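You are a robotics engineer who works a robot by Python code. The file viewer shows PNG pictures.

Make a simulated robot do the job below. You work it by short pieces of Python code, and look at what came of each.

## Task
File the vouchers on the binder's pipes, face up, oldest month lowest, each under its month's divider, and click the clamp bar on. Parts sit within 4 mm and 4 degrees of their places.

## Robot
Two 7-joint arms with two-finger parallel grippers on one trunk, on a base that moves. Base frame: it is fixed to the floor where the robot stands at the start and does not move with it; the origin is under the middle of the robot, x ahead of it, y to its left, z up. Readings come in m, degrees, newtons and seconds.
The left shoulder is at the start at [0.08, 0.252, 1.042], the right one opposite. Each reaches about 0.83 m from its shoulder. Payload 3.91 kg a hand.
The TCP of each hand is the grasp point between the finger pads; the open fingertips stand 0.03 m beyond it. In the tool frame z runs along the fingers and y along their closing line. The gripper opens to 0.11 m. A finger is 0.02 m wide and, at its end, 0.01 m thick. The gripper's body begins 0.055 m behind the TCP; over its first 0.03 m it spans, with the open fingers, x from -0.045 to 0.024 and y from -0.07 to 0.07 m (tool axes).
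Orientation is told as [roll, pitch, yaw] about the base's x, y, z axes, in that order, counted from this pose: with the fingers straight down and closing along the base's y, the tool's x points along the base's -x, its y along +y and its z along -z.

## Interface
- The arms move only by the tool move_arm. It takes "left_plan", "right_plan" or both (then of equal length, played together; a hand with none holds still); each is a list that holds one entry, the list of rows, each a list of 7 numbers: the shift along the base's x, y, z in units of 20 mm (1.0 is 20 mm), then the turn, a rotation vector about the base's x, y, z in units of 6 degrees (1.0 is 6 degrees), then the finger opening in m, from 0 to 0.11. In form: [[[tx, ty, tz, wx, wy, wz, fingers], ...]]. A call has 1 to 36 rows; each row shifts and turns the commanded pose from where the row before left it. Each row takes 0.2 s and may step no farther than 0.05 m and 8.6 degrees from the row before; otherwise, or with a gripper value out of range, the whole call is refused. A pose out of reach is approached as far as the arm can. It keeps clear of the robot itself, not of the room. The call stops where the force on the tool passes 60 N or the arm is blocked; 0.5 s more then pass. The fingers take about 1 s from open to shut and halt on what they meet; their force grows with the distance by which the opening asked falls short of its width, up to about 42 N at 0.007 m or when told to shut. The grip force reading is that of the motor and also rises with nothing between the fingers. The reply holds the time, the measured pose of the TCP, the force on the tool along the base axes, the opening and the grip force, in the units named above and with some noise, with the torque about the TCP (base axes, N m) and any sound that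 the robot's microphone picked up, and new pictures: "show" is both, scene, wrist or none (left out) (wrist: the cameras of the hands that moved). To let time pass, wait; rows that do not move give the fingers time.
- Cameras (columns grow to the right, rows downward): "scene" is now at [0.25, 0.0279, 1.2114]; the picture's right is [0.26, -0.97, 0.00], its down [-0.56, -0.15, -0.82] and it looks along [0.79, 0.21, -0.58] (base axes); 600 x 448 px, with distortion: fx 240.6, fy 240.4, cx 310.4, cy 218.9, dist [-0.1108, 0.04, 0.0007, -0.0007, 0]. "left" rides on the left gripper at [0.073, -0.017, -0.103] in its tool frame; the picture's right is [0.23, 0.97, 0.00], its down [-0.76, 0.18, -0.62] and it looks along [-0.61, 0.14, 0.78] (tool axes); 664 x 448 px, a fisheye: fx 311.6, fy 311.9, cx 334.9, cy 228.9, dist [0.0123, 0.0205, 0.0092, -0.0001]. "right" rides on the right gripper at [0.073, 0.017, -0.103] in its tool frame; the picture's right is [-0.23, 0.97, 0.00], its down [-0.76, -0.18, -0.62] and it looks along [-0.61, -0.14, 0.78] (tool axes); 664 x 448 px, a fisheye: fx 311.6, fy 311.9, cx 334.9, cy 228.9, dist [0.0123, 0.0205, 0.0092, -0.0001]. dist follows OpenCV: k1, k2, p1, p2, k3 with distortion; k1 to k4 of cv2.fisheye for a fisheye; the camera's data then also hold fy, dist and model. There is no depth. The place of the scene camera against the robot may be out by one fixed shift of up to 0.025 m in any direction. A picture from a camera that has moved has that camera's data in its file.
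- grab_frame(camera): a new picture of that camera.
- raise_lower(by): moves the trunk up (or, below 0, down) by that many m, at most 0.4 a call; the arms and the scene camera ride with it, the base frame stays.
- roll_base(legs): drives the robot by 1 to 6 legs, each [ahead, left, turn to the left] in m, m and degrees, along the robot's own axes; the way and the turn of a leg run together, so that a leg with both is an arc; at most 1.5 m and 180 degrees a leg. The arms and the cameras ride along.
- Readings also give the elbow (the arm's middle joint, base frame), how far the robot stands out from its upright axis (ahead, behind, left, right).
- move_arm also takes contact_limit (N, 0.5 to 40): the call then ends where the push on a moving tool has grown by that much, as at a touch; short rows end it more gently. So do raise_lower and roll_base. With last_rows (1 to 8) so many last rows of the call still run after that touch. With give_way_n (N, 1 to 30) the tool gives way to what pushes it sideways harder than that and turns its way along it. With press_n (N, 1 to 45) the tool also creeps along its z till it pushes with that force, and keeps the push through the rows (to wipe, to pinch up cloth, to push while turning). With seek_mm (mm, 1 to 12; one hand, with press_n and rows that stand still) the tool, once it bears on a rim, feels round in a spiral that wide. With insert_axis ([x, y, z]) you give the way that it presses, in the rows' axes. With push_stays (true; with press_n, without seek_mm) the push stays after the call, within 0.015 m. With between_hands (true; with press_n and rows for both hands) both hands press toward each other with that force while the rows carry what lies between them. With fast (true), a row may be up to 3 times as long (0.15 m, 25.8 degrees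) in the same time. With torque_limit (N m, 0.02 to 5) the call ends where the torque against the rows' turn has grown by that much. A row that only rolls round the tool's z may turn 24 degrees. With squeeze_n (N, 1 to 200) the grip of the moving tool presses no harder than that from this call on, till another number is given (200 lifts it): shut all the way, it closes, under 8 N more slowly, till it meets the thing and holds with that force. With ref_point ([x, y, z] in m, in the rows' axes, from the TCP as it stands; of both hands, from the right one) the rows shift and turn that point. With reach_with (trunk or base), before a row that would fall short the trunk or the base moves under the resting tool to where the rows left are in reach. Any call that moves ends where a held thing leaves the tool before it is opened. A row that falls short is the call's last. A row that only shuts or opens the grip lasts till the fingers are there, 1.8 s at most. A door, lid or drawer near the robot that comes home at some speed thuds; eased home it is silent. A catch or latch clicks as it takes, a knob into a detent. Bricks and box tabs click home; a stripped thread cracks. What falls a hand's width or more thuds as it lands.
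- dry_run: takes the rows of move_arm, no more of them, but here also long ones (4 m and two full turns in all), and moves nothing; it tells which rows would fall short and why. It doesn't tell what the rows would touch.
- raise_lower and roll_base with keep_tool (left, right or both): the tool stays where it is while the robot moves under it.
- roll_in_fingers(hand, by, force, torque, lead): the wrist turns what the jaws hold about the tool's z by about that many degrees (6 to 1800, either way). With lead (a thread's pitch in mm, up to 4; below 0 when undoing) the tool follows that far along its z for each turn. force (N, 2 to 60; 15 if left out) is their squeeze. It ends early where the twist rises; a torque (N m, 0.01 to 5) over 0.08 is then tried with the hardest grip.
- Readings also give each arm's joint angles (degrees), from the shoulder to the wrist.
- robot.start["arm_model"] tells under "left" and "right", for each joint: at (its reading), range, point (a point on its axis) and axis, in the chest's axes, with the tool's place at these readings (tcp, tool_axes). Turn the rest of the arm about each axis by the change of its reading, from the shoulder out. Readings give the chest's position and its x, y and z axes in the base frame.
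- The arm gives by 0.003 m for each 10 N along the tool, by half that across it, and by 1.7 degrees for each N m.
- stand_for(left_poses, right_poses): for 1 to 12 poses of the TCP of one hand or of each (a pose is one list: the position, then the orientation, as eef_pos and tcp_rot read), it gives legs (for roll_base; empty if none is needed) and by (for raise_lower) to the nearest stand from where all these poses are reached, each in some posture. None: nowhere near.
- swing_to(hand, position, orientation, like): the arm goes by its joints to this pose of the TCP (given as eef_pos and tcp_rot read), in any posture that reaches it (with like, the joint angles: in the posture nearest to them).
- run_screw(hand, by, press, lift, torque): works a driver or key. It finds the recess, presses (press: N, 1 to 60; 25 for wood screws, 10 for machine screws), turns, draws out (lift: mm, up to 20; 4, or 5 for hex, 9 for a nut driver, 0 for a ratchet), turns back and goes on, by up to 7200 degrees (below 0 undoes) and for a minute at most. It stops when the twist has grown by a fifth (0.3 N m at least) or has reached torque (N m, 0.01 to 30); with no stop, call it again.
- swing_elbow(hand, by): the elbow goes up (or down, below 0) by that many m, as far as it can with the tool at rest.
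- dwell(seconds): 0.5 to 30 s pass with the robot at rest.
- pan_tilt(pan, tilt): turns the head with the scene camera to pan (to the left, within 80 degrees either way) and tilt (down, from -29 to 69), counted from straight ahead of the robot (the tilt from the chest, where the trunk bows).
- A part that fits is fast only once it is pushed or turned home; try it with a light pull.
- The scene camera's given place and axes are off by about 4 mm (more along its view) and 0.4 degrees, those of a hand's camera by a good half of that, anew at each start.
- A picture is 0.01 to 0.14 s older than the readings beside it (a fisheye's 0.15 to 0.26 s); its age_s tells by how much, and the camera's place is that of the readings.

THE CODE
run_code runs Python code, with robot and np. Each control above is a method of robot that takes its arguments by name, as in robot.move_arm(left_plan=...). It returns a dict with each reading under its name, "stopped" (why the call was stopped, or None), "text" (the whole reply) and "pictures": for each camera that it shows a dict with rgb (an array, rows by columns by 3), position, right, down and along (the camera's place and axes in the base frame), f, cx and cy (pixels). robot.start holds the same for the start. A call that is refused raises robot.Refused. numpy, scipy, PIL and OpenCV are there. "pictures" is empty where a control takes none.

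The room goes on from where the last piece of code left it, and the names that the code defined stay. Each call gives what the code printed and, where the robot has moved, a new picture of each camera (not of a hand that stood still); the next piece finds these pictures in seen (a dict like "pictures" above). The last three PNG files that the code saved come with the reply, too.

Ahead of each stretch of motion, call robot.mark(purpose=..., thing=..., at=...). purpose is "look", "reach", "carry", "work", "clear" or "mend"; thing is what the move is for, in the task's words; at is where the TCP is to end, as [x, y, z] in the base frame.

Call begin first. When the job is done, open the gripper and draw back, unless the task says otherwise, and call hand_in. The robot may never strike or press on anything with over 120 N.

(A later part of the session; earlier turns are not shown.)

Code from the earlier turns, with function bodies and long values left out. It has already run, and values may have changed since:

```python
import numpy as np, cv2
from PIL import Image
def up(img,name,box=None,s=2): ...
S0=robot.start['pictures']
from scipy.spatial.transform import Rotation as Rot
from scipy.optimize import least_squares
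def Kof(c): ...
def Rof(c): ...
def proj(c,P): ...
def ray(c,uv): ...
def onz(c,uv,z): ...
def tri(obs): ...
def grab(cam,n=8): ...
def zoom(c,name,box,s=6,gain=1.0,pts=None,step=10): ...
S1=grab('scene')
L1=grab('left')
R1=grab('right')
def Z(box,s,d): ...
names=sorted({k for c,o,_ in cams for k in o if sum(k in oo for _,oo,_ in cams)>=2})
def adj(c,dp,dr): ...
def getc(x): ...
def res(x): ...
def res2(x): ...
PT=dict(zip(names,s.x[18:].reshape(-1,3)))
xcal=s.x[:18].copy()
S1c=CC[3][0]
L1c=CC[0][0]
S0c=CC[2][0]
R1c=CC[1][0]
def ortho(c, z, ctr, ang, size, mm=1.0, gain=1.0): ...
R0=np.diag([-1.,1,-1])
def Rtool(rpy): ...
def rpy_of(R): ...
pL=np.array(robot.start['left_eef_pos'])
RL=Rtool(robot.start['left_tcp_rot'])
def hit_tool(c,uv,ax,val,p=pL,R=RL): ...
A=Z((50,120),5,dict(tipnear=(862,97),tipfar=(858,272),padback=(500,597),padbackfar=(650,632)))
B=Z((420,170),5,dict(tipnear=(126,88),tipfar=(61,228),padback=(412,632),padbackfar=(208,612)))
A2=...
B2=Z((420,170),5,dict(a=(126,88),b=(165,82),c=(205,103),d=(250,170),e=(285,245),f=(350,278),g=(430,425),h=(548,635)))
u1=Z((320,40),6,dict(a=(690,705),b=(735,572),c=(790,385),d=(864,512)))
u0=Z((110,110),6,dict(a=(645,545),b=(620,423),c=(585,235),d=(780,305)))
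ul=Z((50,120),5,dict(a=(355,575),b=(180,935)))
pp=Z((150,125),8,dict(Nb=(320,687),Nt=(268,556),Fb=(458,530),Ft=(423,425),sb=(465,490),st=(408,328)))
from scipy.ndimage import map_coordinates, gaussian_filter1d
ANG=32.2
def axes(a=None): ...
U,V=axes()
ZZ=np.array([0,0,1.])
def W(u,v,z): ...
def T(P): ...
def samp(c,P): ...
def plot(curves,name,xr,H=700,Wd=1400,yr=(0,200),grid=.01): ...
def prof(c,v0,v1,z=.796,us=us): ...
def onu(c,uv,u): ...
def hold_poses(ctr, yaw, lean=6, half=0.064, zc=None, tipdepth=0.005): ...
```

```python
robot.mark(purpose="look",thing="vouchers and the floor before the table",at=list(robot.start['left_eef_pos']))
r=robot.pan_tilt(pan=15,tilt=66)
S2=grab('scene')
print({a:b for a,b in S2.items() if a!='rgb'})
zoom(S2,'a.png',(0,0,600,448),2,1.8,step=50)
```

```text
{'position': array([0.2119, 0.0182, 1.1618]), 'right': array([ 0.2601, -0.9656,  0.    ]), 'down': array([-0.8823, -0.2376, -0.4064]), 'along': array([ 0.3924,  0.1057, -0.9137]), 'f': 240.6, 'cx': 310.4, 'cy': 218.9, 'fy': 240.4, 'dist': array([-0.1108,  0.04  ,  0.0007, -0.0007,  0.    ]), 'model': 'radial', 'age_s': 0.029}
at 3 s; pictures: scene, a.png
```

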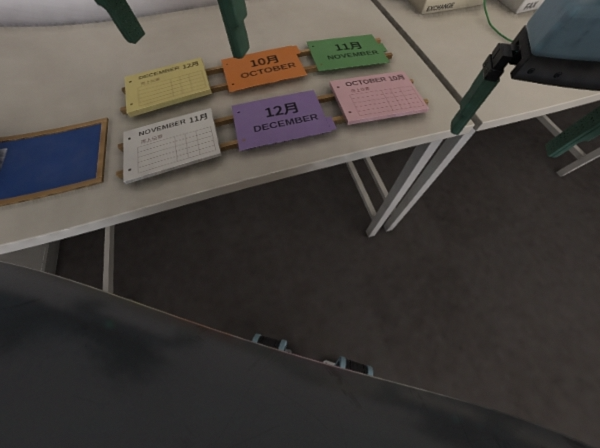

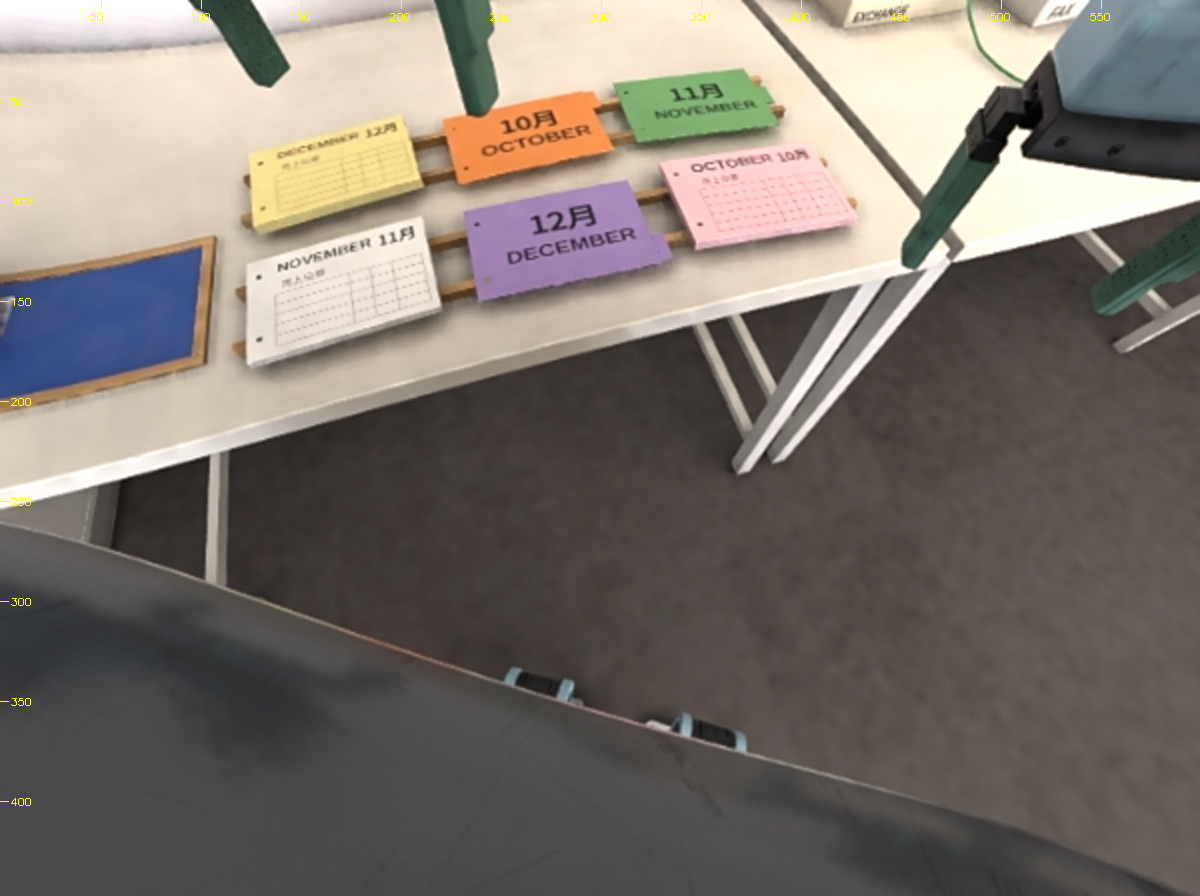

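```python
last=r
def pose(h,r=None):
    r=r or last;return np.array(r[h+'_eef_pos'],float),Rtool(r[h+'_tcp_rot'])
def ease(n):
    t=np.arange(n+1)/n;return .5*t+.5*(3*t**2-2*t**3) if n<6 else .25*t+.75*(3*t**2-2*t**3)
def rows_from(P,Rs,G):
    return [[*((P[i+1]-P[i])/.02),*(np.degrees(Rot.from_matrix(Rs[i+1]@Rs[i].T).as_rotvec())/6),float(np.clip(G[i+1],0,.11))] for i in range(len(P)-1)]
def path(p0,Ra,p1,Rb,g0,g1,n,via=()):
    s=ease(n);C=[np.array(p0)]+[np.array(v) for v in via]+[np.array(p1)]
    from math import comb
    m=len(C)-1;P=[sum(comb(m,k)*t**k*(1-t)**(m-k)*C[k] for k in range(m+1)) for t in s]
    w=Rot.from_matrix(Rb@Ra.T).as_rotvec();Rs=[Rot.from_rotvec(w*t).as_matrix()@Ra for t in s]
    return [[float(x) for x in row] for row in rows_from(P,Rs,[g0+(g1-g0)*t for t in s])]
def brief(r):
    print('t',r['t'],'stopped:',r['stopped'],'base',r['robot x, y, heading'],'chest',r['chest position'])
    for h in ('left','right'):
        print(' ',h,'uvz',T(np.array(r[h+'_eef_pos'])),'rpy',r[h+'_tcp_rot'],'F',np.round(T(np.array(r[h+'_contact_force'])),1),'M',np.round(T(np.array(r[h+'_ft_torque'])),2),'w',r[h+'_grip_width'],'q',r[h+'_joint angles'])
    ex=[l for l in r['text'].split('\n') if not l.startswith(('t:','left_','right_','trunk travel','robot x','stands out','chest','head pan'))]
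    if ex: print('  ',ex)
GL,GR=.11,.06
LEAN=8
for c in [(.48,.04,.86),(.48,.04,.797),(.55,.08,.797),(.46,.0,.86),(.45,.1,.86)]:
    (pf,Rf),(pn,Rn)=hold_poses(np.array(c),ANG,lean=LEAN)
    g=robot.dry_run(left_plan=[path(*pose('left'),pf,Rf,.11,GL,14)],right_plan=[path(*pose('right'),pn,Rn,.11,GR,14)])
    print(c,g['text'])
# predicted views
def camat(c,p0,Ra,p1,Rb):
    c=dict(c);D=Rb@Ra.T;c['position']=p1+D@(c['position']-p0)
    for k in ('right','down','along'): c[k]=D@c[k]
    return c
for lean in (6,8,10):
  (pf,Rf),(pn,Rn)=hold_poses(np.zeros(3),ANG,lean=lean)
  for th in (.001,.016):
    H=np.array([W(-.04,.079,th),W(.04,.079,th),W(-.04,.11,-.006),W(.04,.11,-.014)])
    print(lean,th,proj(camat(L1,*pose('left'),pf,Rf),H).round().tolist(),proj(camat(R1,*pose('right'),pn,Rn),H).round().tolist())
```

```text
(0.48, 0.04, 0.86) every row is in reach
(0.48, 0.04, 0.797) every row is in reach
(0.55, 0.08, 0.797) every row is in reach
(0.46, 0.0, 0.86) every row is in reach
(0.45, 0.1, 0.86) every row is in reach
6 0.001 [[558.0, 12.0], [501.0, 163.0], [592.0, 39.0], [529.0, 167.0]] [[492.0, 207.0], [476.0, 288.0], [534.0, 190.0], [507.0, 264.0]]
6 0.016 [[581.0, 10.0], [516.0, 175.0], [592.0, 39.0], [529.0, 167.0]] [[502.0, 226.0], [482.0, 305.0], [534.0, 190.0], [507.0, 264.0]]
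8 0.001 [[554.0, 12.0], [501.0, 162.0], [587.0, 40.0], [528.0, 168.0]] [[491.0, 206.0], [475.0, 284.0], [533.0, 189.0], [506.0, 260.0]]
8 0.016 [[575.0, 10.0], [516.0, 173.0], [587.0, 40.0], [528.0, 168.0]] [[502.0, 226.0], [481.0, 301.0], [533.0, 189.0], [506.0, 260.0]]
10 0.001 [[549.0, 12.0], [500.0, 161.0], [582.0, 40.0], [527.0, 168.0]] [[491.0, 205.0], [474.0, 280.0], [533.0, 188.0], [504.0, 256.0]]
10 0.016 [[570.0, 9.0], [515.0, 171.0], [582.0, 40.0], [527.0, 168.0]] [[501.0, 225.0], [479.0, 298.0], [533.0, 188.0], [504.0, 256.0]]
at 3 s; pictures: scene
```

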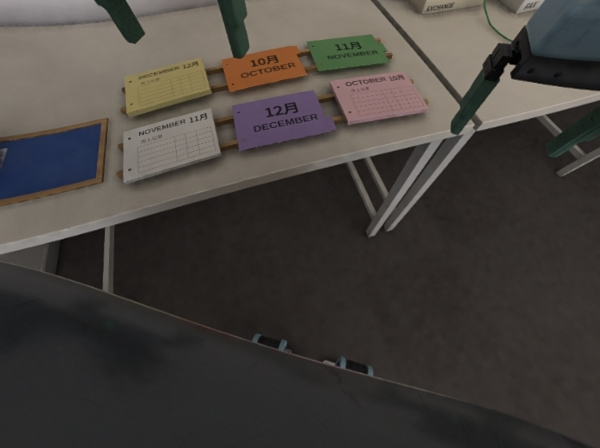

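```python
LOG=[]
def keep(r):
    global last
    last=r;LOG.append({k:v for k,v in r.items() if k!='pictures'});return r
cards={}
def card_from_holes(a,b):
    d=b-a;yaw=np.degrees(np.arctan2(d[1],d[0]));u,v=axes(yaw);return dict(c=(a+b)/2-.079*v,yaw=yaw)
for g,nm in zip('kwyp',['pink','white','yellow','purple']): cards[nm]=card_from_holes(PT[g+'HN'],PT[g+'HF'])
cards['green']=dict(c=np.mean([PT['g'+k] for k in ('FL','FR','NL','NR')],0),yaw=27.7)
cards['orange']=dict(c=(PT['oNL']+PT['oNR'])/2+.0635*axes(33.2)[0],yaw=33.2)
print(cards)
k=cards['pink']
(pf,Rf),(pn,Rn)=hold_poses([k['c'][0],k['c'][1],.85],k['yaw'],lean=LEAN,half=.076)
robot.mark(purpose="reach",thing="October vouchers",at=[float(x) for x in pf])
keep(robot.roll_base(legs=[[.215,0,0]]));brief(last)
A1={c:grab(c,4) for c in ('left','right','scene')};A1['r']=last
if not last['stopped']:
    keep(robot.move_arm(left_plan=[path(*pose('left'),pf,Rf,.11,GL,12)],right_plan=[path(*pose('right'),pn,Rn,.11,GR,12)]));brief(last)
    print(T(pf),T(pn),rpy_of(Rf),rpy_of(Rn))
    A2={c:grab(c,6) for c in ('left','right','scene')};A2['r']=last
up(A1['left'],'a.png',s=1);up(A1['right'],'b.png',s=1);up(A1['scene'],'c.png',s=1)
```

```text
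{'pink': {'c': array([0.6968, 0.0012, 0.8044]), 'yaw': np.float64(28.93208381483063)}, 'white': {'c': array([0.4652, 0.371 , 0.8035]), 'yaw': np.float64(34.62439919999146)}, 'yellow': {'c': array([0.6143, 0.4633, 0.812 ]), 'yaw': np.float64(36.72186412303054)}, 'purple': {'c': array([0.5807, 0.1859, 0.797 ]), 'yaw': np.float64(30.14519355208002)}, 'green': {'c': array([0.8467, 0.0978, 0.7969]), 'yaw': 27.7}, 'orange': {'c': array([0.7314, 0.279 , 0.7969]), 'yaw': 33.2}}
t 4.8 stopped: None base [0.2103, 0.0006, 0.9] chest [0.2762, 0.002, 1.0542]
  left uvz [ 0.6717 -0.1603  1.039 ] rpy [-0.1, 0.0, 0.7] F [-0.  -0.2 -0.1] M [-0.01 -0.02  0.04] w 0.1098 q [131.5, 44.8, -65.8, 111.6, -72.3, 115.2, -108.0]
  right uvz [ 0.5172 -0.4962  0.9627] rpy [0.1, 0.0, 0.7] F [-0.2  1.  -0.1] M [ 0.05  0.   -0.01] w 0.1098 q [116.7, 32.3, -61.8, 106.1, -88.8, 115.2, -107.3]
t 7.8 stopped: None base [0.2107, 0.0006, 0.9] chest [0.2762, 0.002, 1.0539]
  left uvz [ 0.6794 -0.3763  0.8743] rpy [0.1, 8.0, 28.8] F [-0.2 -0.3  0.1] M [ 0.02 -0.   -0.01] w 0.1098 q [125.9, 13.6, -90.4, 74.6, -79.8, 91.1, -90.8]
  right uvz [ 0.4995 -0.3649  0.8729] rpy [-0.3, -8.2, 28.9] F [ 0.5 -0.3  1. ] M [-0.02  0.   -0.01] w 0.059 q [120.0, 25.1, -82.8, 123.5, -97.2, 93.9, -110.6]
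   ["left joints allow a turn about the tool's z of: [80.0, -270.0]", "right joints allow a turn about the tool's z of: [280.0, -60.0]"]
[ 0.6795 -0.3754  0.8734] [ 0.501  -0.3652  0.8734] [ 0.      8.     28.9321] [ 0.     -8.     28.9321]
at 8 s; pictures: scene, right, left, a.png, b.png, c.png
```

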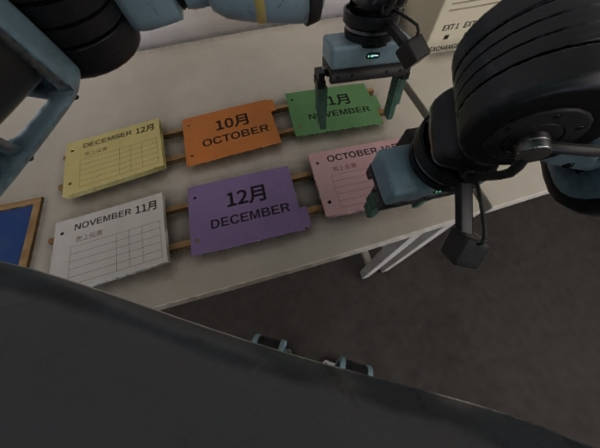

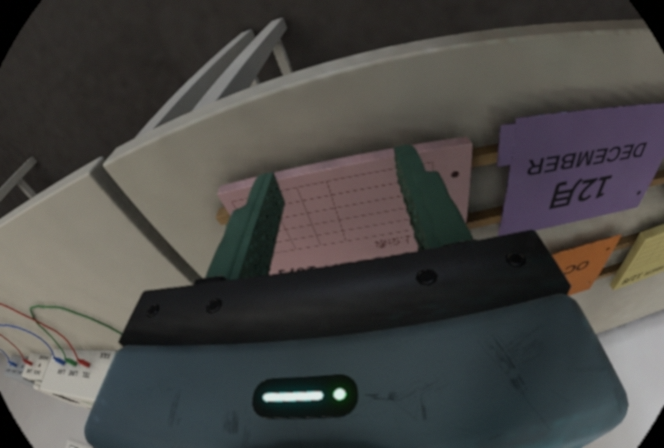

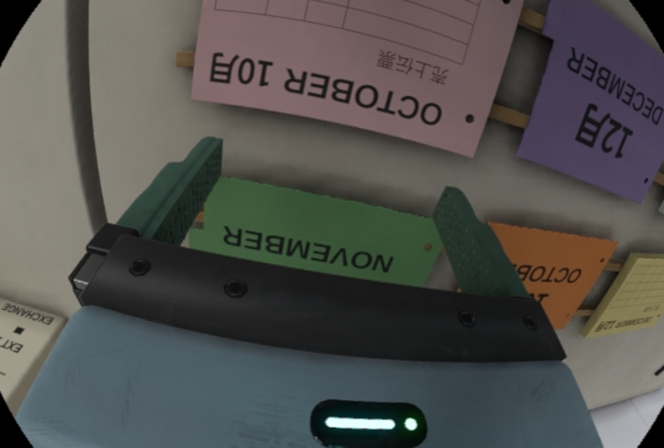

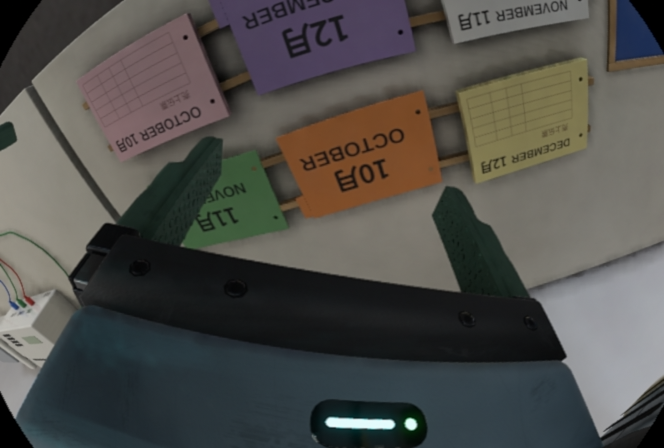

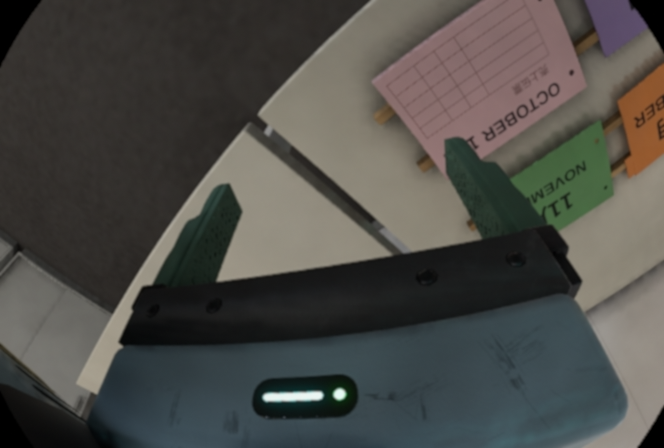

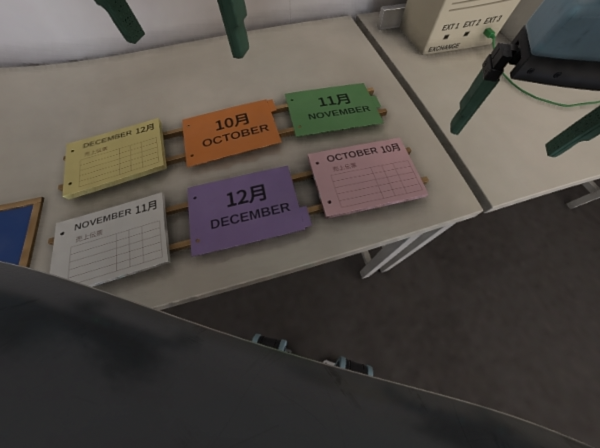

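```python
A0={'left':L1,'right':R1,'scene':S2,'r':robot.start}
for h in ('left','right'):
    for A in (A0,A1,A2):
        p,R=pose(h,A['r']);c=A[h]
        print(h,(c['position']-p)@R,np.degrees(Rot.from_matrix(R.T@Rof(c)).as_rotvec()))
def hole_px(c,P,rad=.003,n=ZZ,it=3,dbg=False):
    # centroid of the blob that differs from the card colour, in the card plane
    P=np.array(P,float);g=np.arange(-.0075,.00751,.00025);a,b=np.meshgrid(g,g);rr=np.hypot(a,b)
    for i in range(it):
        Q=P+a[...,None]*U+b[...,None]*V
        uv=proj(c,Q.reshape(-1,3))
        im=samp(c,Q);bg=np.median(im[(rr>.0055)&(rr<.0075)],0)
        d=np.linalg.norm(im-bg,axis=-1)*(rr<(.0075 if i==0 else .0055));w=np.clip(d-.35*d.max(),0,.3*d.max())
        P=P+(w*a).sum()/w.sum()*U+(w*b).sum()/w.sum()*V
    dia=2*np.sqrt((d>.5*d.max()).sum()*.00025**2/np.pi)
    return proj(c,P)[0],dia,d.max()/np.linalg.norm(bg)
def holes(k):
    u,v=axes(k['yaw']);return [k['c']+.079*v-.04*u,k['c']+.079*v+.04*u]
def cal(c,h): 
    i={'left':0,'right':6,'scene':12}[h];return adj(c,xcal[i:i+3],xcal[i+3:i+6])
def outline(k,n=40):
    u,v=axes(k['yaw']);t=np.linspace(-1,1,n)[:,None]
    return np.vstack([k['c']+s*.064*u+t*.091*v for s in (1,-1)]+[k['c']+s*.091*v+t*.064*u for s in (1,-1)]+holes(k))
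allp=np.vstack([outline(k) for k in cards.values()])
zoom(A1['left'],'a.png',(0,0,664,300),2,1.6,pts=proj(cal(A1['left'],'left'),allp),step=50)
zoom(A2['left'],'b.png',(0,0,664,350),2,1.8,pts=proj(cal(A2['left'],'left'),allp),step=50)
zoom(A2['right'],'c.png',(0,0,664,330),2,2,pts=proj(cal(A2['right'],'right'),allp),step=50)
```

```text
left [ 0.0746 -0.0165 -0.1039] [-32.5405 -25.8046  73.6319]
left [ 0.0728 -0.0181 -0.1041] [-32.5655 -25.8093  73.7422]
left [ 0.074  -0.0175 -0.103 ] [-32.6864 -25.9136  73.7655]
right [ 0.0711  0.0153 -0.1029] [-27.4398 -34.4591  98.7649]
right [ 0.0732  0.0166 -0.1035] [-27.3175 -34.5712  98.788 ]
right [ 0.0718  0.0161 -0.104 ] [-27.2256 -34.5596  98.7255]
at 8 s; pictures: a.png, b.png, c.png
```

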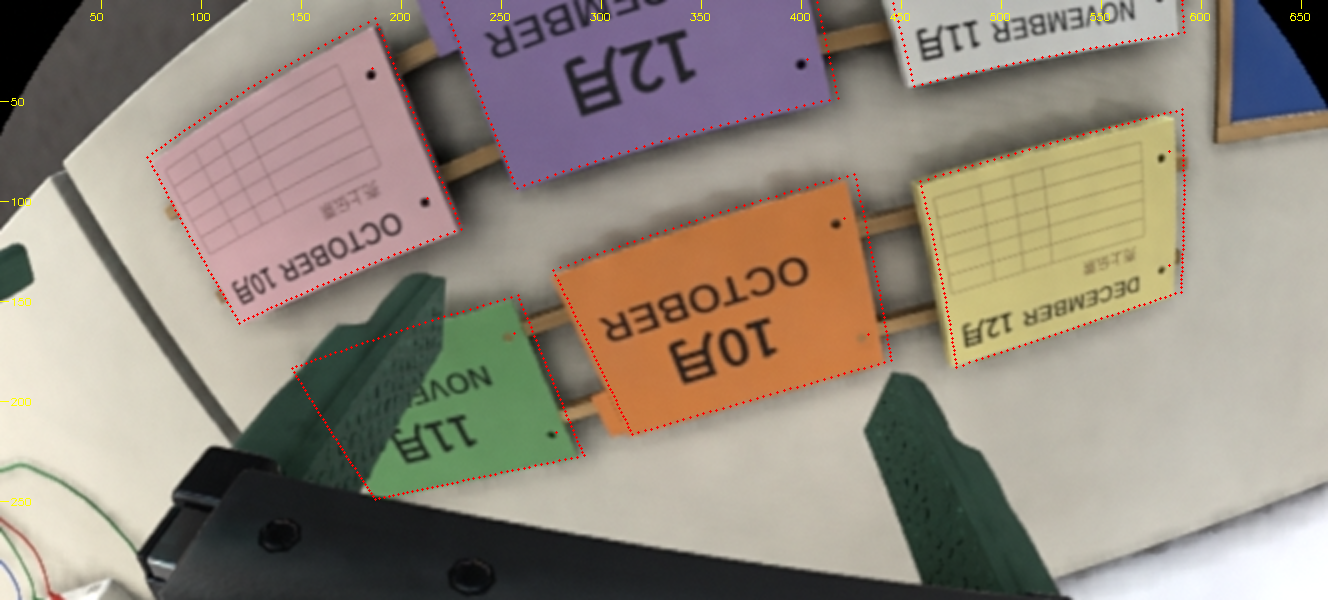

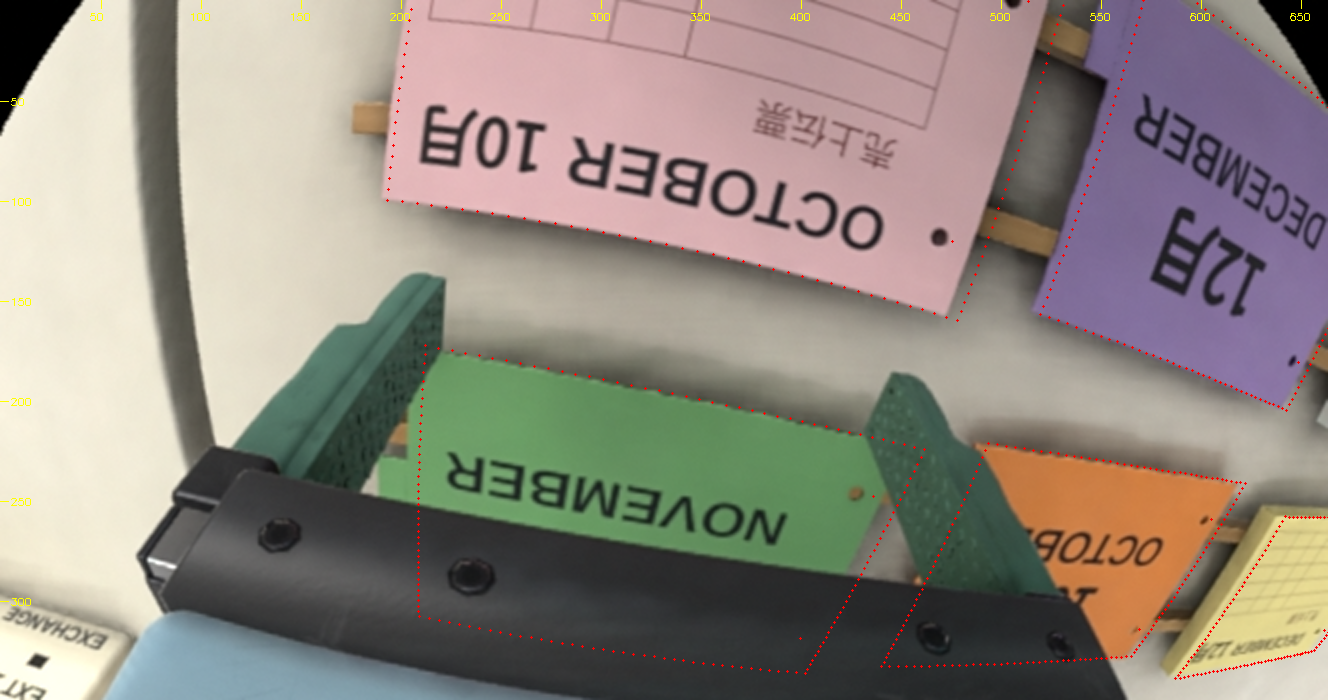

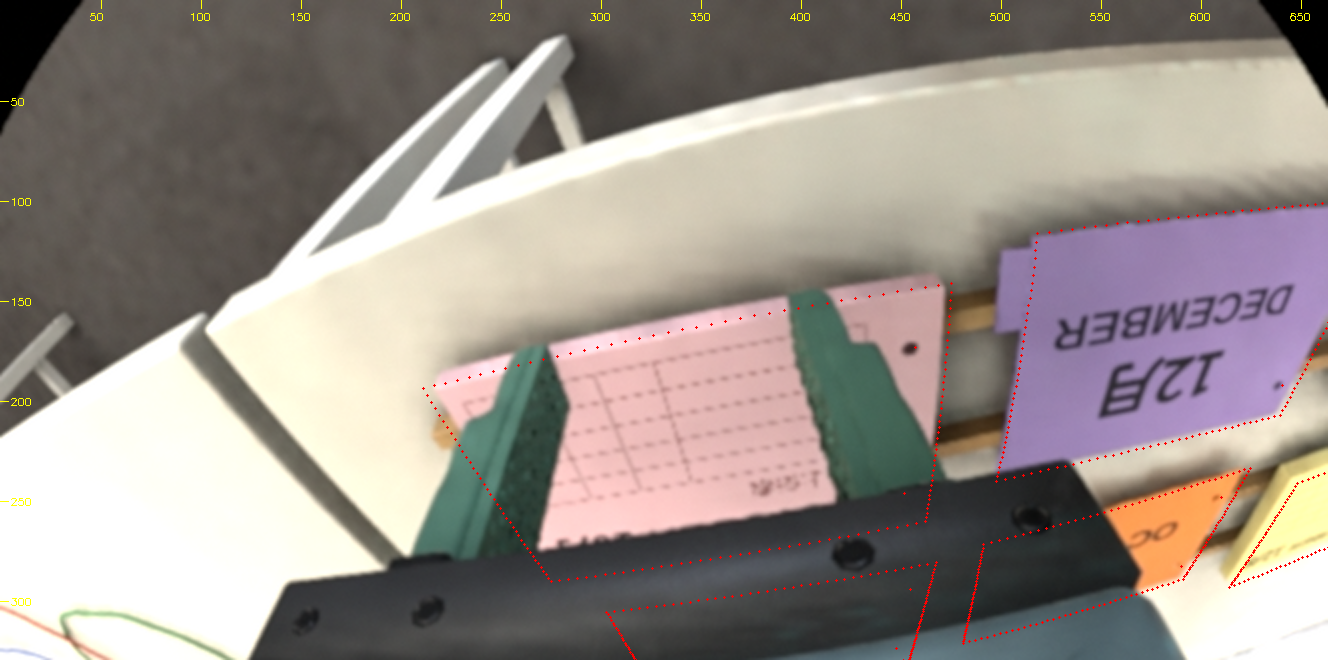

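```python
def adjc(c,x): return adj(c,Rof(c)@x[:3],x[3:6])
def patch(c,P,yaw,half=.016,res=.0005):
    u,v=axes(yaw);g=np.arange(-half,half+1e-9,res);a,b=np.meshgrid(g,g,indexing='ij')
    Q=P+a[...,None]*u+b[...,None]*v;uv=proj(c,Q.reshape(-1,3));Hh,Ww=c['rgb'].shape[:2]
    if uv.min()<1 or uv[:,0].max()>Ww-2 or uv[:,1].max()>Hh-2: return None
    return samp(c,Q).mean(-1).astype(np.float32)
def match(tm,c,P,yaw,half=.014,srch=.006,res=.0005):
    im=patch(c,P,yaw,half+srch,res)
    if im is None: return None
    m=cv2.matchTemplate(cv2.GaussianBlur(im,(0,0),1.5),cv2.GaussianBlur(tm,(0,0),1.5),cv2.TM_CCOEFF_NORMED);i,j=np.unravel_index(m.argmax(),m.shape)
    if m.max()<.88 or min(i,j)==0 or max(i,j)==len(m)-1: return None
    gr=np.array([m[i+1,j]-m[i-1,j],m[i,j+1]-m[i,j-1]])/2;xy=(m[i+1,j+1]+m[i-1,j-1]-m[i+1,j-1]-m[i-1,j+1])/4
    d=-np.linalg.solve([[m[i+1,j]+m[i-1,j]-2*m[i,j],xy],[xy,m[i,j+1]+m[i,j-1]-2*m[i,j]]],gr)
    u,v=axes(yaw);o=(np.array([i,j])+d-(len(m)-1)/2)*res
    return proj(c,P+o[0]*u+o[1]*v)[0]
views=[(L1,'left',0),(R1,'right',0),(A1['left'],'left',1),(A1['right'],'right',1),(A2['left'],'left',1),(A2['right'],'right',1),(S1,'scene',0),(S2,'scene',0),(A1['scene'],'scene',1)]
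ref=dict(pink=2,orange=2,yellow=2,white=0,purple=0,green=8)
feats=[]
for nm,k in cards.items():
    u,v=axes(k['yaw'])
    locs=[(.047,y) for y in (.05,.025,0,-.025,-.05,-.07)]+[(.02,.05)] if nm in('pink','white','yellow') else [(-.018,y) for y in (.045,.02,-.005,-.03,-.06)]+[(.02,y) for y in (.015,-.005,-.03)]
    for a,b in locs:
        P=k['c']+a*u+b*v;c,h,_=views[ref[nm]];tm=patch(cal(c,h),P,k['yaw'],.014)
        ob={}
        for i,(c,h,_) in enumerate(views):
            m=match(tm,cal(c,h),P,k['yaw'])
            if m is not None: ob[i]=m
        if len(ob)>=3: feats.append(dict(card=nm,P=P,ob=ob,hole=None))
vis={0:dict(white=(0,1),yellow=(0,1),purple=(0,1),orange=(0,),pink=(1,)),1:dict(pink=(0,)),2:dict(pink=(0,1),purple=(1,),orange=(0,),yellow=(0,1),green=(1,)),3:dict(pink=(1,),green=(1,)),4:dict(pink=(1,),purple=(1,),green=(0,)),5:dict(pink=(0,)),8:dict(pink=(0,1),white=(1,),purple=(1,),yellow=(0,),orange=(0,),green=(1,))}
for nm,k in cards.items():
    for j,P in enumerate(holes(k)):
        ob={}
        for i in vis:
            if j in vis[i].get(nm,()):
                c,h,_=views[i];uv,dia,con=hole_px(cal(c,h),P-.0015*V);ob[i]=uv
                if i==4: print(nm,j,dia,con)
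        if len(ob)>=2: feats.append(dict(card=nm,P=P,ob=ob,hole=j))
print(len(feats),[sum(i in f['ob'] for f in feats) for i in range(len(views))])
cn=list(cards);ci=np.array([cn.index(f['card']) for f in feats]);NV=len(views)
def unpack(x):
    M={'left':x[0:6],'right':x[6:12],'scene':x[12:18]};E=x[18:18+6*NV].reshape(NV,6);zc=x[18+6*NV:24+6*NV];P=np.c_[x[24+6*NV:].reshape(-1,2),zc[ci]]
    cs=[adj(adjc(c,M[h]) if h!='scene' else adj(c,M[h][:3],M[h][3:]),E[i,:3],E[i,3:]) for i,(c,h,_) in enumerate(views)]
    return M,E,zc,P,cs
def res3(x,sp,sr,scale):
    M,E,zc,P,cs=unpack(x);r=[]
    for i,c in enumerate(cs):
        idx=[j for j,f in enumerate(feats) if i in f['ob']]
        r.append(((proj(c,P[idx])-np.array([feats[j]['ob'][i] for j in idx]))/.15).ravel())
    r.append(x[:18]/np.array([.002]*3+[.004]*3+[.002]*3+[.004]*3+[.015]*3+[.007]*3))
    r.append((E/np.array([[sp]*3+[sr]*3]*6+[[.003]*3+[sr]*3]+[[sp]*3+[sr]*3]*2)).ravel())
    if scale:
        for nm in ('pink','yellow','purple'):
            hh=[P[j] for j,f in enumerate(feats) if f['card']==nm and f['hole'] is not None]
            if len(hh)==2: r.append([(np.linalg.norm(hh[0]-hh[1])-.08)/.0002])
    return np.concatenate(r)
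x0=np.r_[np.zeros(12),xcal[12:],np.zeros(6*NV),[cards[n]['c'][2] for n in cn],np.array([f['P'][:2] for f in feats]).ravel()]
for sp,sr,sc in [(.00005,.0001,0),(.0006,.0015,0),(.0006,.0015,1)]:
    s3=least_squares(res3,x0,args=(sp,sr,sc),loss='soft_l1',x_scale=.001,max_nfev=40)
    M,E,zc,P,cs=unpack(s3.x);print(s3.cost,len(s3.fun),M,dict(zip(cn,zc.round(4))));print(E[:,:3].round(4).tolist())
    print([np.linalg.norm(np.subtract(*[P[j] for j,f in enumerate(feats) if f['card']==nm and f['hole'] is not None])) for nm in ('pink','yellow')])
```

```text
pink 1 0.005462742152960396 0.8027693757566335
purple 1 0.005006685883593409 0.763249879850659
green 0 0.005964153735530181 0.3735593647486829
48 [24, 10, 34, 13, 24, 8, 31, 36, 47]
183.86965616859027 526 {'left': array([-0.0009,  0.0018,  0.0006,  0.0048, -0.0001,  0.002 ]), 'right': array([ 0.0014,  0.0032, -0.0079, -0.0051, -0.0082, -0.0072]), 'scene': array([ 0.017 ,  0.0094, -0.0105, -0.0057,  0.007 ,  0.0018])} {'pink': np.float64(0.8038), 'white': np.float64(0.8014), 'yellow': np.float64(0.8055), 'purple': np.float64(0.7952), 'green': np.float64(0.795), 'orange': np.float64(0.7951)}
[[0.0011, -0.0, -0.0], [0.0, -0.0, -0.0], [-0.0004, 0.0013, 0.0007], [-0.0, -0.0, -0.0], [0.0, -0.0, -0.0001], [-0.0, 0.0, 0.0], [-0.0011, 0.0028, 0.0018], [-0.0, 0.0, 0.0], [0.0, -0.0, -0.0]]
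[np.float64(0.0798854018890923), np.float64(0.07986671942184864)]
81.08848877392722 526 {'left': array([-0.0013, -0.    ,  0.0024,  0.0036,  0.0025,  0.0024]), 'right': array([ 0.0002,  0.001 , -0.0042, -0.0028, -0.002 , -0.0056]), 'scene': array([ 0.0167,  0.0083, -0.0132, -0.005 ,  0.0049,  0.0022])} {'pink': np.float64(0.801), 'white': np.float64(0.7997), 'yellow': np.float64(0.8041), 'purple': np.float64(0.7929), 'green': np.float64(0.7926), 'orange': np.float64(0.7931)}
[[0.0005, -0.0005, -0.0003], [0.0002, 0.0004, -0.0003], [-0.0013, 0.0006, 0.0009], [-0.0002, -0.0005, 0.0001], [0.0003, 0.0, -0.0005], [-0.0002, -0.0, 0.0004], [-0.001, 0.0026, 0.0018], [-0.0002, 0.0, -0.0], [0.0002, -0.0001, -0.0001]]
[np.float64(0.07978067372339497), np.float64(0.07987124656866244)]
81.34081465528867 528 {'left': array([-0.0013,  0.    ,  0.0022,  0.0034,  0.0024,  0.0025]), 'right': array([ 0.    ,  0.001 , -0.0044, -0.0029, -0.002 , -0.0054]), 'scene': array([ 0.0164,  0.0082, -0.013 , -0.0048,  0.0049,  0.0022])} {'pink': np.float64(0.8011), 'white': np.float64(0.7997), 'yellow': np.float64(0.8041), 'purple': np.float64(0.7929), 'green': np.float64(0.7927), 'orange': np.float64(0.7931)}
[[0.0004, -0.0005, -0.0002], [0.0002, 0.0003, -0.0003], [-0.0012, 0.0007, 0.0009], [-0.0001, -0.0005, 0.0001], [0.0004, -0.0, -0.0006], [-0.0002, 0.0, 0.0004], [-0.0011, 0.0027, 0.0019], [-0.0002, 0.0, -0.0], [0.0003, -0.0001, -0.0001]]
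[np.float64(0.07991124075868088), np.float64(0.07998435886290095)]
at 8 s; pictures: none, as the robot has not moved
```

```python
MC={h:M[h].copy() for h in M}
def cal(c,h): return adjc(c,MC[h]) if h!='scene' else adj(c,MC[h][:3],MC[h][3:])
old={n:dict(k) for n,k in cards.items()}
for i,nm in enumerate(cn):
    vi={'pink':2,'yellow':2,'white':0,'purple':0,'orange':2,'green':2}[nm]
    c_old=adj(views[vi][0],xcal[:3],xcal[3:6])
    hs=[onz(cs[vi],hole_px(c_old,Q-.002*V)[0],zc[i])[0] for Q in holes(old[nm])]
    cards[nm]=card_from_holes(*hs);print(nm,T(cards[nm]['c']),cards[nm]['yaw'],old[nm]['yaw'],np.linalg.norm(hs[0]-hs[1]))
ZB=.792
k=cards['pink'];u,v=axes(k['yaw'])
(pf,Rf),(pn,Rn)=hold_poses(np.r_[k['c'][:2],ZB]+.005*v,k['yaw'],lean=LEAN,half=.067,tipdepth=.0025)
robot.mark(purpose="reach",thing="October vouchers",at=[float(x) for x in pf])
def both(pf,Rf,pn,Rn,n,viaf=(),vian=(),**kw):
    r=keep(robot.move_arm(left_plan=[path(*pose('left'),pf,Rf,GL,GL,n,viaf)],right_plan=[path(*pose('right'),pn,Rn,GR,GR,n,vian)],**kw));brief(r);print('  aim',T(pf),T(pn));return r
def snap(n=6):
    A={c:grab(c,n) for c in ('left','right','scene')};A['r']=last;return A
both(pf,Rf,pn,Rn,6)
A3=snap()
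allp=np.vstack([outline(k) for k in cards.values()])
zoom(A3['left'],'a.png',(0,0,664,330),2,1.8,pts=proj(cal(A3['left'],'left'),allp),step=50)
zoom(A3['right'],'b.png',(100,80,664,330),2,2,pts=proj(cal(A3['right'],'right'),allp),step=50)
```

```text
pink [ 0.5918 -0.3735  0.8011] 29.183975968605687 28.93208381483063 0.07980730632975182
white [0.5914 0.0667 0.7997] 34.17626942648599 34.62439919999146 0.08000216457310383
yellow [0.7714 0.0664 0.8041] 36.232206114530506 36.72186412303054 0.07985102116132976
purple [ 0.5909 -0.1534  0.7929] 29.827738235978853 30.14519355208002 0.07985923471458392
green [ 0.7716 -0.3733  0.7927] 28.311826124557143 27.7 0.08020123831134873
orange [ 0.7707 -0.1563  0.7931] 33.65335175656394 33.2 0.07955201107497077
t 9.6 stopped: None base [0.2107, 0.0006, 0.9] chest [0.277, 0.002, 1.053]
  left uvz [ 0.6716 -0.3723  0.8171] rpy [0.1, 7.9, 29.4] F [-0.1  0.6  0.6] M [-0.    0.01  0.01] w 0.1098 q [121.7, 14.4, -93.8, 77.1, -82.9, 85.5, -89.3]
  right uvz [ 0.5126 -0.363   0.8187] rpy [0.0, -7.8, 29.1] F [ 0.4 -0.  -0.1] M [0.   0.   0.01] w 0.059 q [114.7, 24.3, -87.6, 120.3, -104.7, 89.9, -113.0]
   ["left joints allow a turn about the tool's z of: [80.0, -280.0]", "right joints allow a turn about the tool's z of: [290.0, -60.0]"]
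  aim [ 0.6727 -0.3727  0.8178] [ 0.5115 -0.3642  0.8178]
at 10 s; pictures: scene, right, left, a.png, b.png
```

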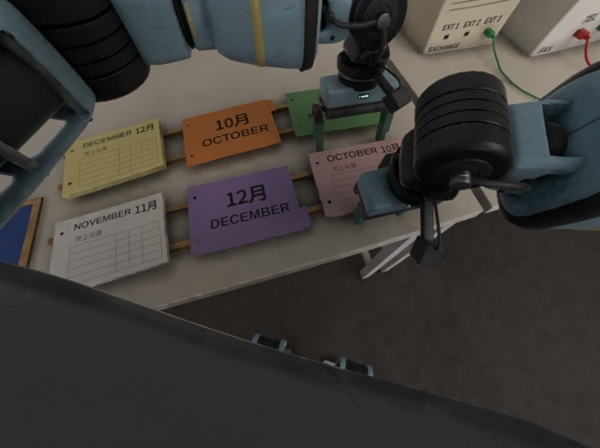

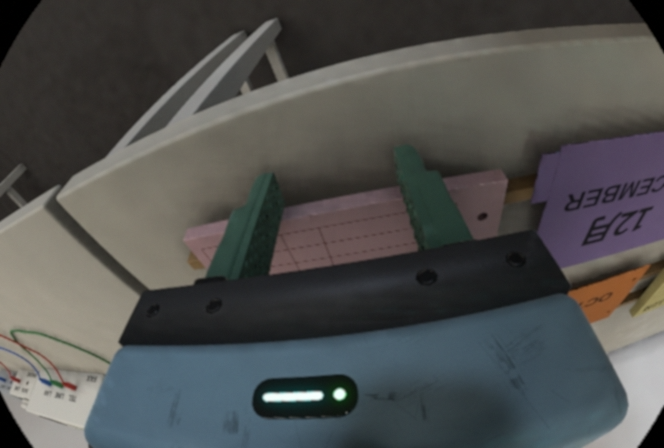

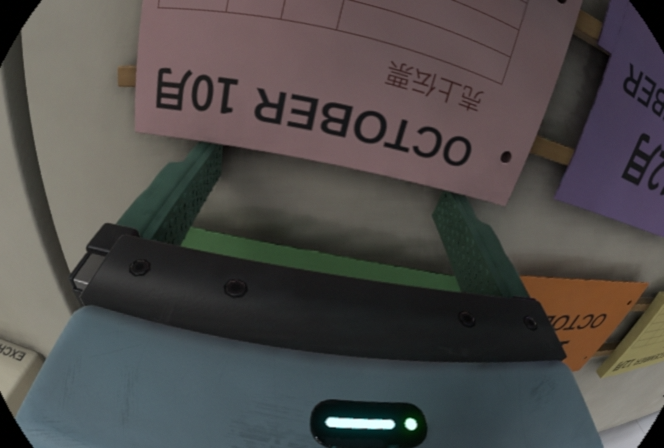

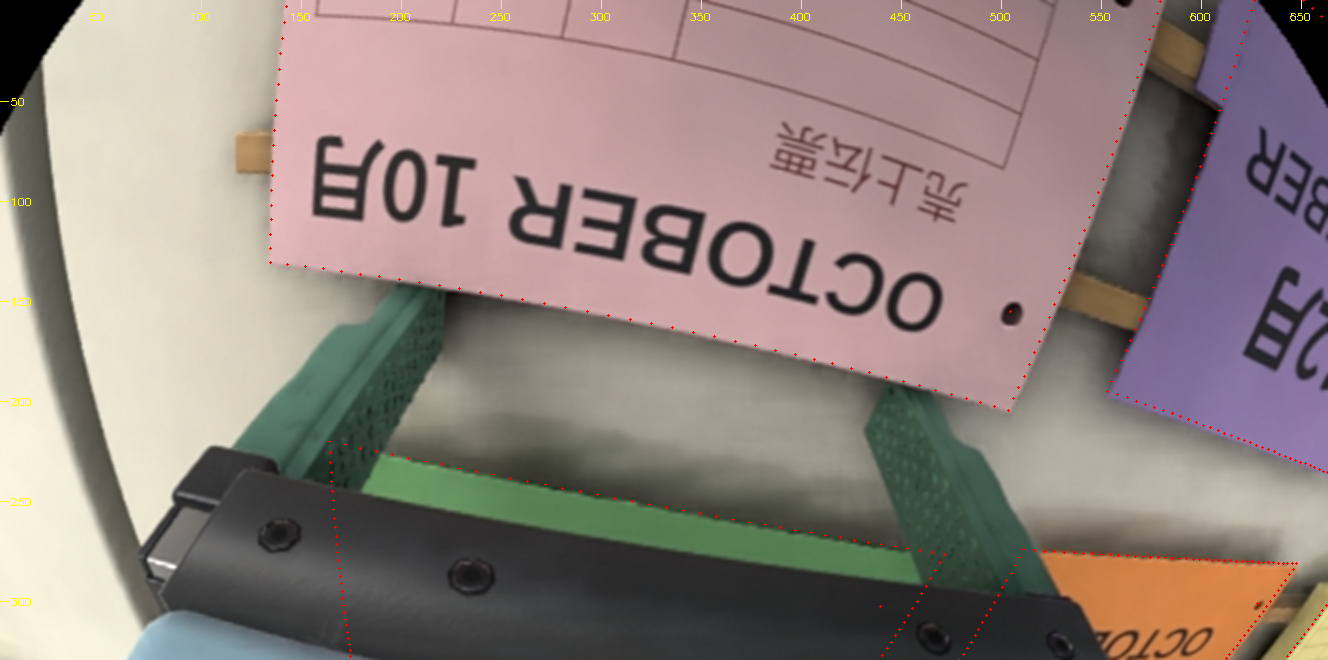

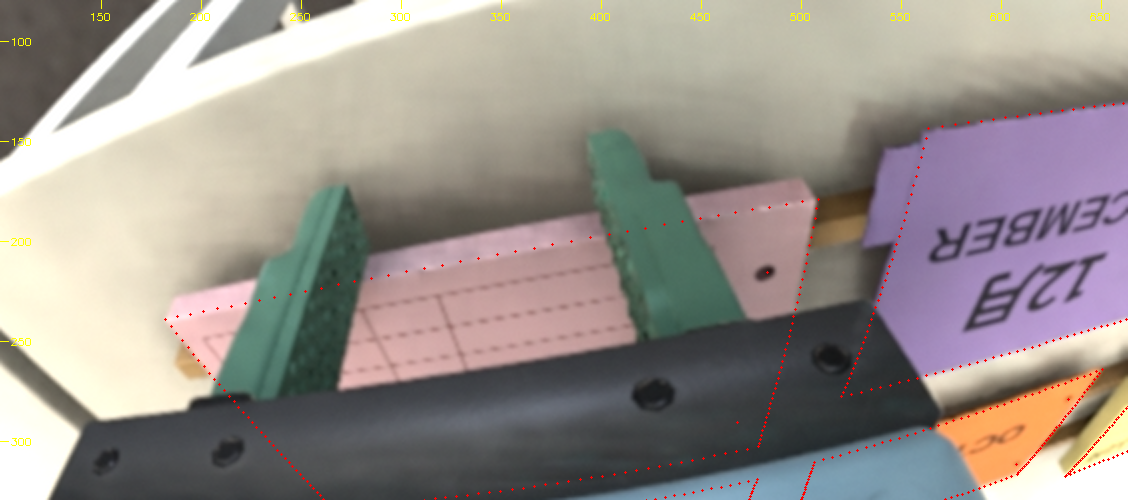

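```python
def shift_rows(d,g,n,w=(0,0,0)):
    s=np.diff(ease(n));return [[*map(float,np.array(d)*t/.02),*map(float,np.array(w)*t/6),g] for t in s]
def still(g,n): return [[0,0,0,0,0,0,g] for _ in range(n)]
def mid(): return [float(x) for x in (pose('left')[0]-pose('right')[0])/2]
keep(robot.move_arm(left_plan=[shift_rows(-.002*u-.009*v,GL,2)],right_plan=[shift_rows(.002*u,GR,2)]));brief(last)
keep(robot.move_arm(left_plan=[still(GL,5)],right_plan=[still(GR,5)],between_hands=True,press_n=10,ref_point=mid()));brief(last)
print(last['text'])
```

```text
t 10.5 stopped: None base [0.2107, 0.0006, 0.9] chest [0.2769, 0.0021, 1.053]
  left uvz [ 0.6713 -0.3805  0.8179] rpy [0.1, 7.7, 29.2] F [0.5 1.  0. ] M [ 0.01 -0.03 -0.05] w 0.1098 q [121.6, 12.7, -93.7, 75.0, -82.8, 85.7, -89.8]
  right uvz [ 0.5166 -0.364   0.8186] rpy [0.0, -7.8, 29.1] F [-1.7  0.6 -0.8] M [-0.    0.04 -0.01] w 0.059 q [114.8, 24.1, -87.5, 119.8, -104.5, 89.9, -113.3]
   ["left joints allow a turn about the tool's z of: [80.0, -280.0]", "right joints allow a turn about the tool's z of: [290.0, -60.0]"]
t 11.6 stopped: None base [0.2107, 0.0006, 0.9] chest [0.277, 0.002, 1.053]
  left uvz [ 0.6712 -0.3803  0.8183] rpy [0.0, 7.2, 29.4] F [10.4 -1.9 -0.7] M [-0.   -0.25 -0.07] w 0.1098 q [121.8, 12.9, -93.8, 75.6, -83.3, 85.5, -89.1]
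  right uvz [ 0.5165 -0.3644  0.8181] rpy [0.0, -7.1, 29.2] F [-10.6   1.6  -0.1] M [0.03 0.25 0.05] w 0.059 q [114.8, 23.8, -87.5, 119.0, -103.9, 90.0, -113.9]
   ["left joints allow a turn about the tool's z of: [80.0, -280.0]", "right joints allow a turn about the tool's z of: [290.0, -60.0]"]
t: 11.6
left_eef_pos: [0.7706, 0.0359, 0.8183]
left_tcp_rot: [0.0, 7.2, 29.4]
left_contact_force: [9.8, 3.9, -0.7]
left_mean force: [7.34, 3.87, -0.79]
left_ft_torque: [0.13, -0.21, -0.07]
left_grip_width: 0.1098
left_grip_force: 0.2
left_joint angles: [121.8, 12.9, -93.8, 75.6, -83.3, 85.5, -89.1]
left_elbow: [0.6192, 0.3024, 1.0307]
right_eef_pos: [0.6312, -0.0331, 0.8181]
right_tcp_rot: [0.0, -7.1, 29.2]
right_contact_force: [-9.8, -4.3, -0.1]
right_mean force: [-7.61, -3.93, 0.62]
right_ft_torque: [-0.11, 0.23, 0.05]
right_grip_width: 0.059
right_grip_force: 0.0
right_joint angles: [114.8, 23.8, -87.5, 119.0, -103.9, 90.0, -113.9]
right_elbow: [0.6124, -0.3515, 0.9952]
left joints allow a turn about the tool's z of: [80.0, -280.0]
right joints allow a turn about the tool's z of: [290.0, -60.0]
trunk travel left (down, up): [-0.304, 0.21]
robot x, y, heading: [0.2107, 0.0006, 0.9]
stands out: [0.632, 0.315, 0.364, 0.416]
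chest position: [0.277, 0.002, 1.053]
chest axes: [[0.8344, 0.0103, -0.5511], [-0.0123, 0.9999, 0.0], [0.551, 0.0068, 0.8345]]
head pan, tilt: [15.1, 66.0]
at 12 s; pictures: scene, left
```

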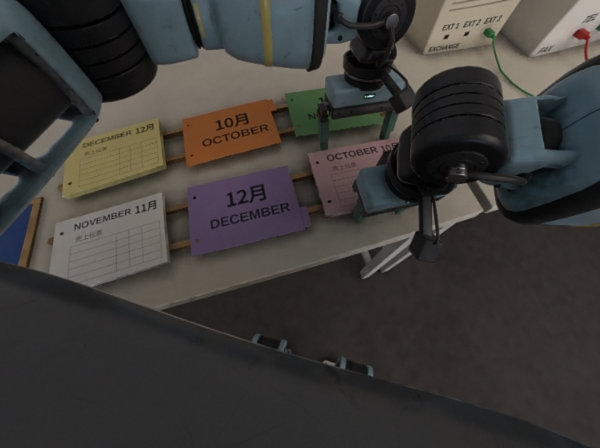

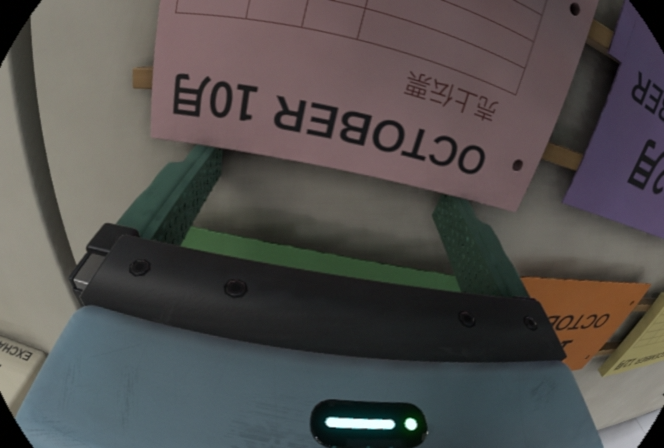

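```python
PRESS=10
def carry(d,n,yaw=0,hold=0,ref=None,w=None,**kw):
    w=(0,0,yaw) if w is None else w
    r=keep(robot.move_arm(left_plan=[shift_rows(d,GL,n,w)+still(GL,hold)],right_plan=[shift_rows(d,GR,n,w)+still(GR,hold)],between_hands=True,press_n=PRESS,ref_point=ref or mid(),**kw));brief(r)
    if 'left_mean force' in r: print('  mean',T(np.array(r['left_mean force'])),T(np.array(r['right_mean force'])))
    return r
B0=snap()
robot.mark(purpose="carry",thing="October vouchers",at=[float(x) for x in W(.716,.322,.826)])
carry([0,0,.06],6,hold=2)
B1=snap()
zoom(B1['left'],'a.png',(0,0,664,330),2,1.8,step=50)
zoom(B1['right'],'b.png',(100,80,664,330),2,2,step=50)
zoom(B0['right'],'c.png',(100,80,664,330),2,2,step=50)
```

```text
t 13.4 stopped: None base [0.2107, 0.0006, 0.9] chest [0.2771, 0.0022, 1.053]
  left uvz [ 0.6701 -0.3801  0.8781] rpy [0.1, 7.1, 29.4] F [ 9.6 -1.3 -1.7] M [ 0.   -0.24 -0.02] w 0.1098 q [126.6, 13.1, -90.6, 75.9, -79.9, 90.8, -88.3]
  right uvz [ 0.5159 -0.3646  0.8769] rpy [0.0, -7.0, 29.3] F [-9.4  1.7 -1.1] M [-0.02  0.26  0.02] w 0.059 q [120.0, 23.3, -82.0, 119.2, -96.0, 94.5, -113.6]
   ["left joints allow a turn about the tool's z of: [80.0, -280.0]", "right joints allow a turn about the tool's z of: [290.0, -50.0]"]
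  mean [ 9.8225 -1.104  -0.83  ] [-10.2487   1.3842  -0.62  ]
at 13 s; pictures: scene, right, left, a.png, b.png, c.png
```

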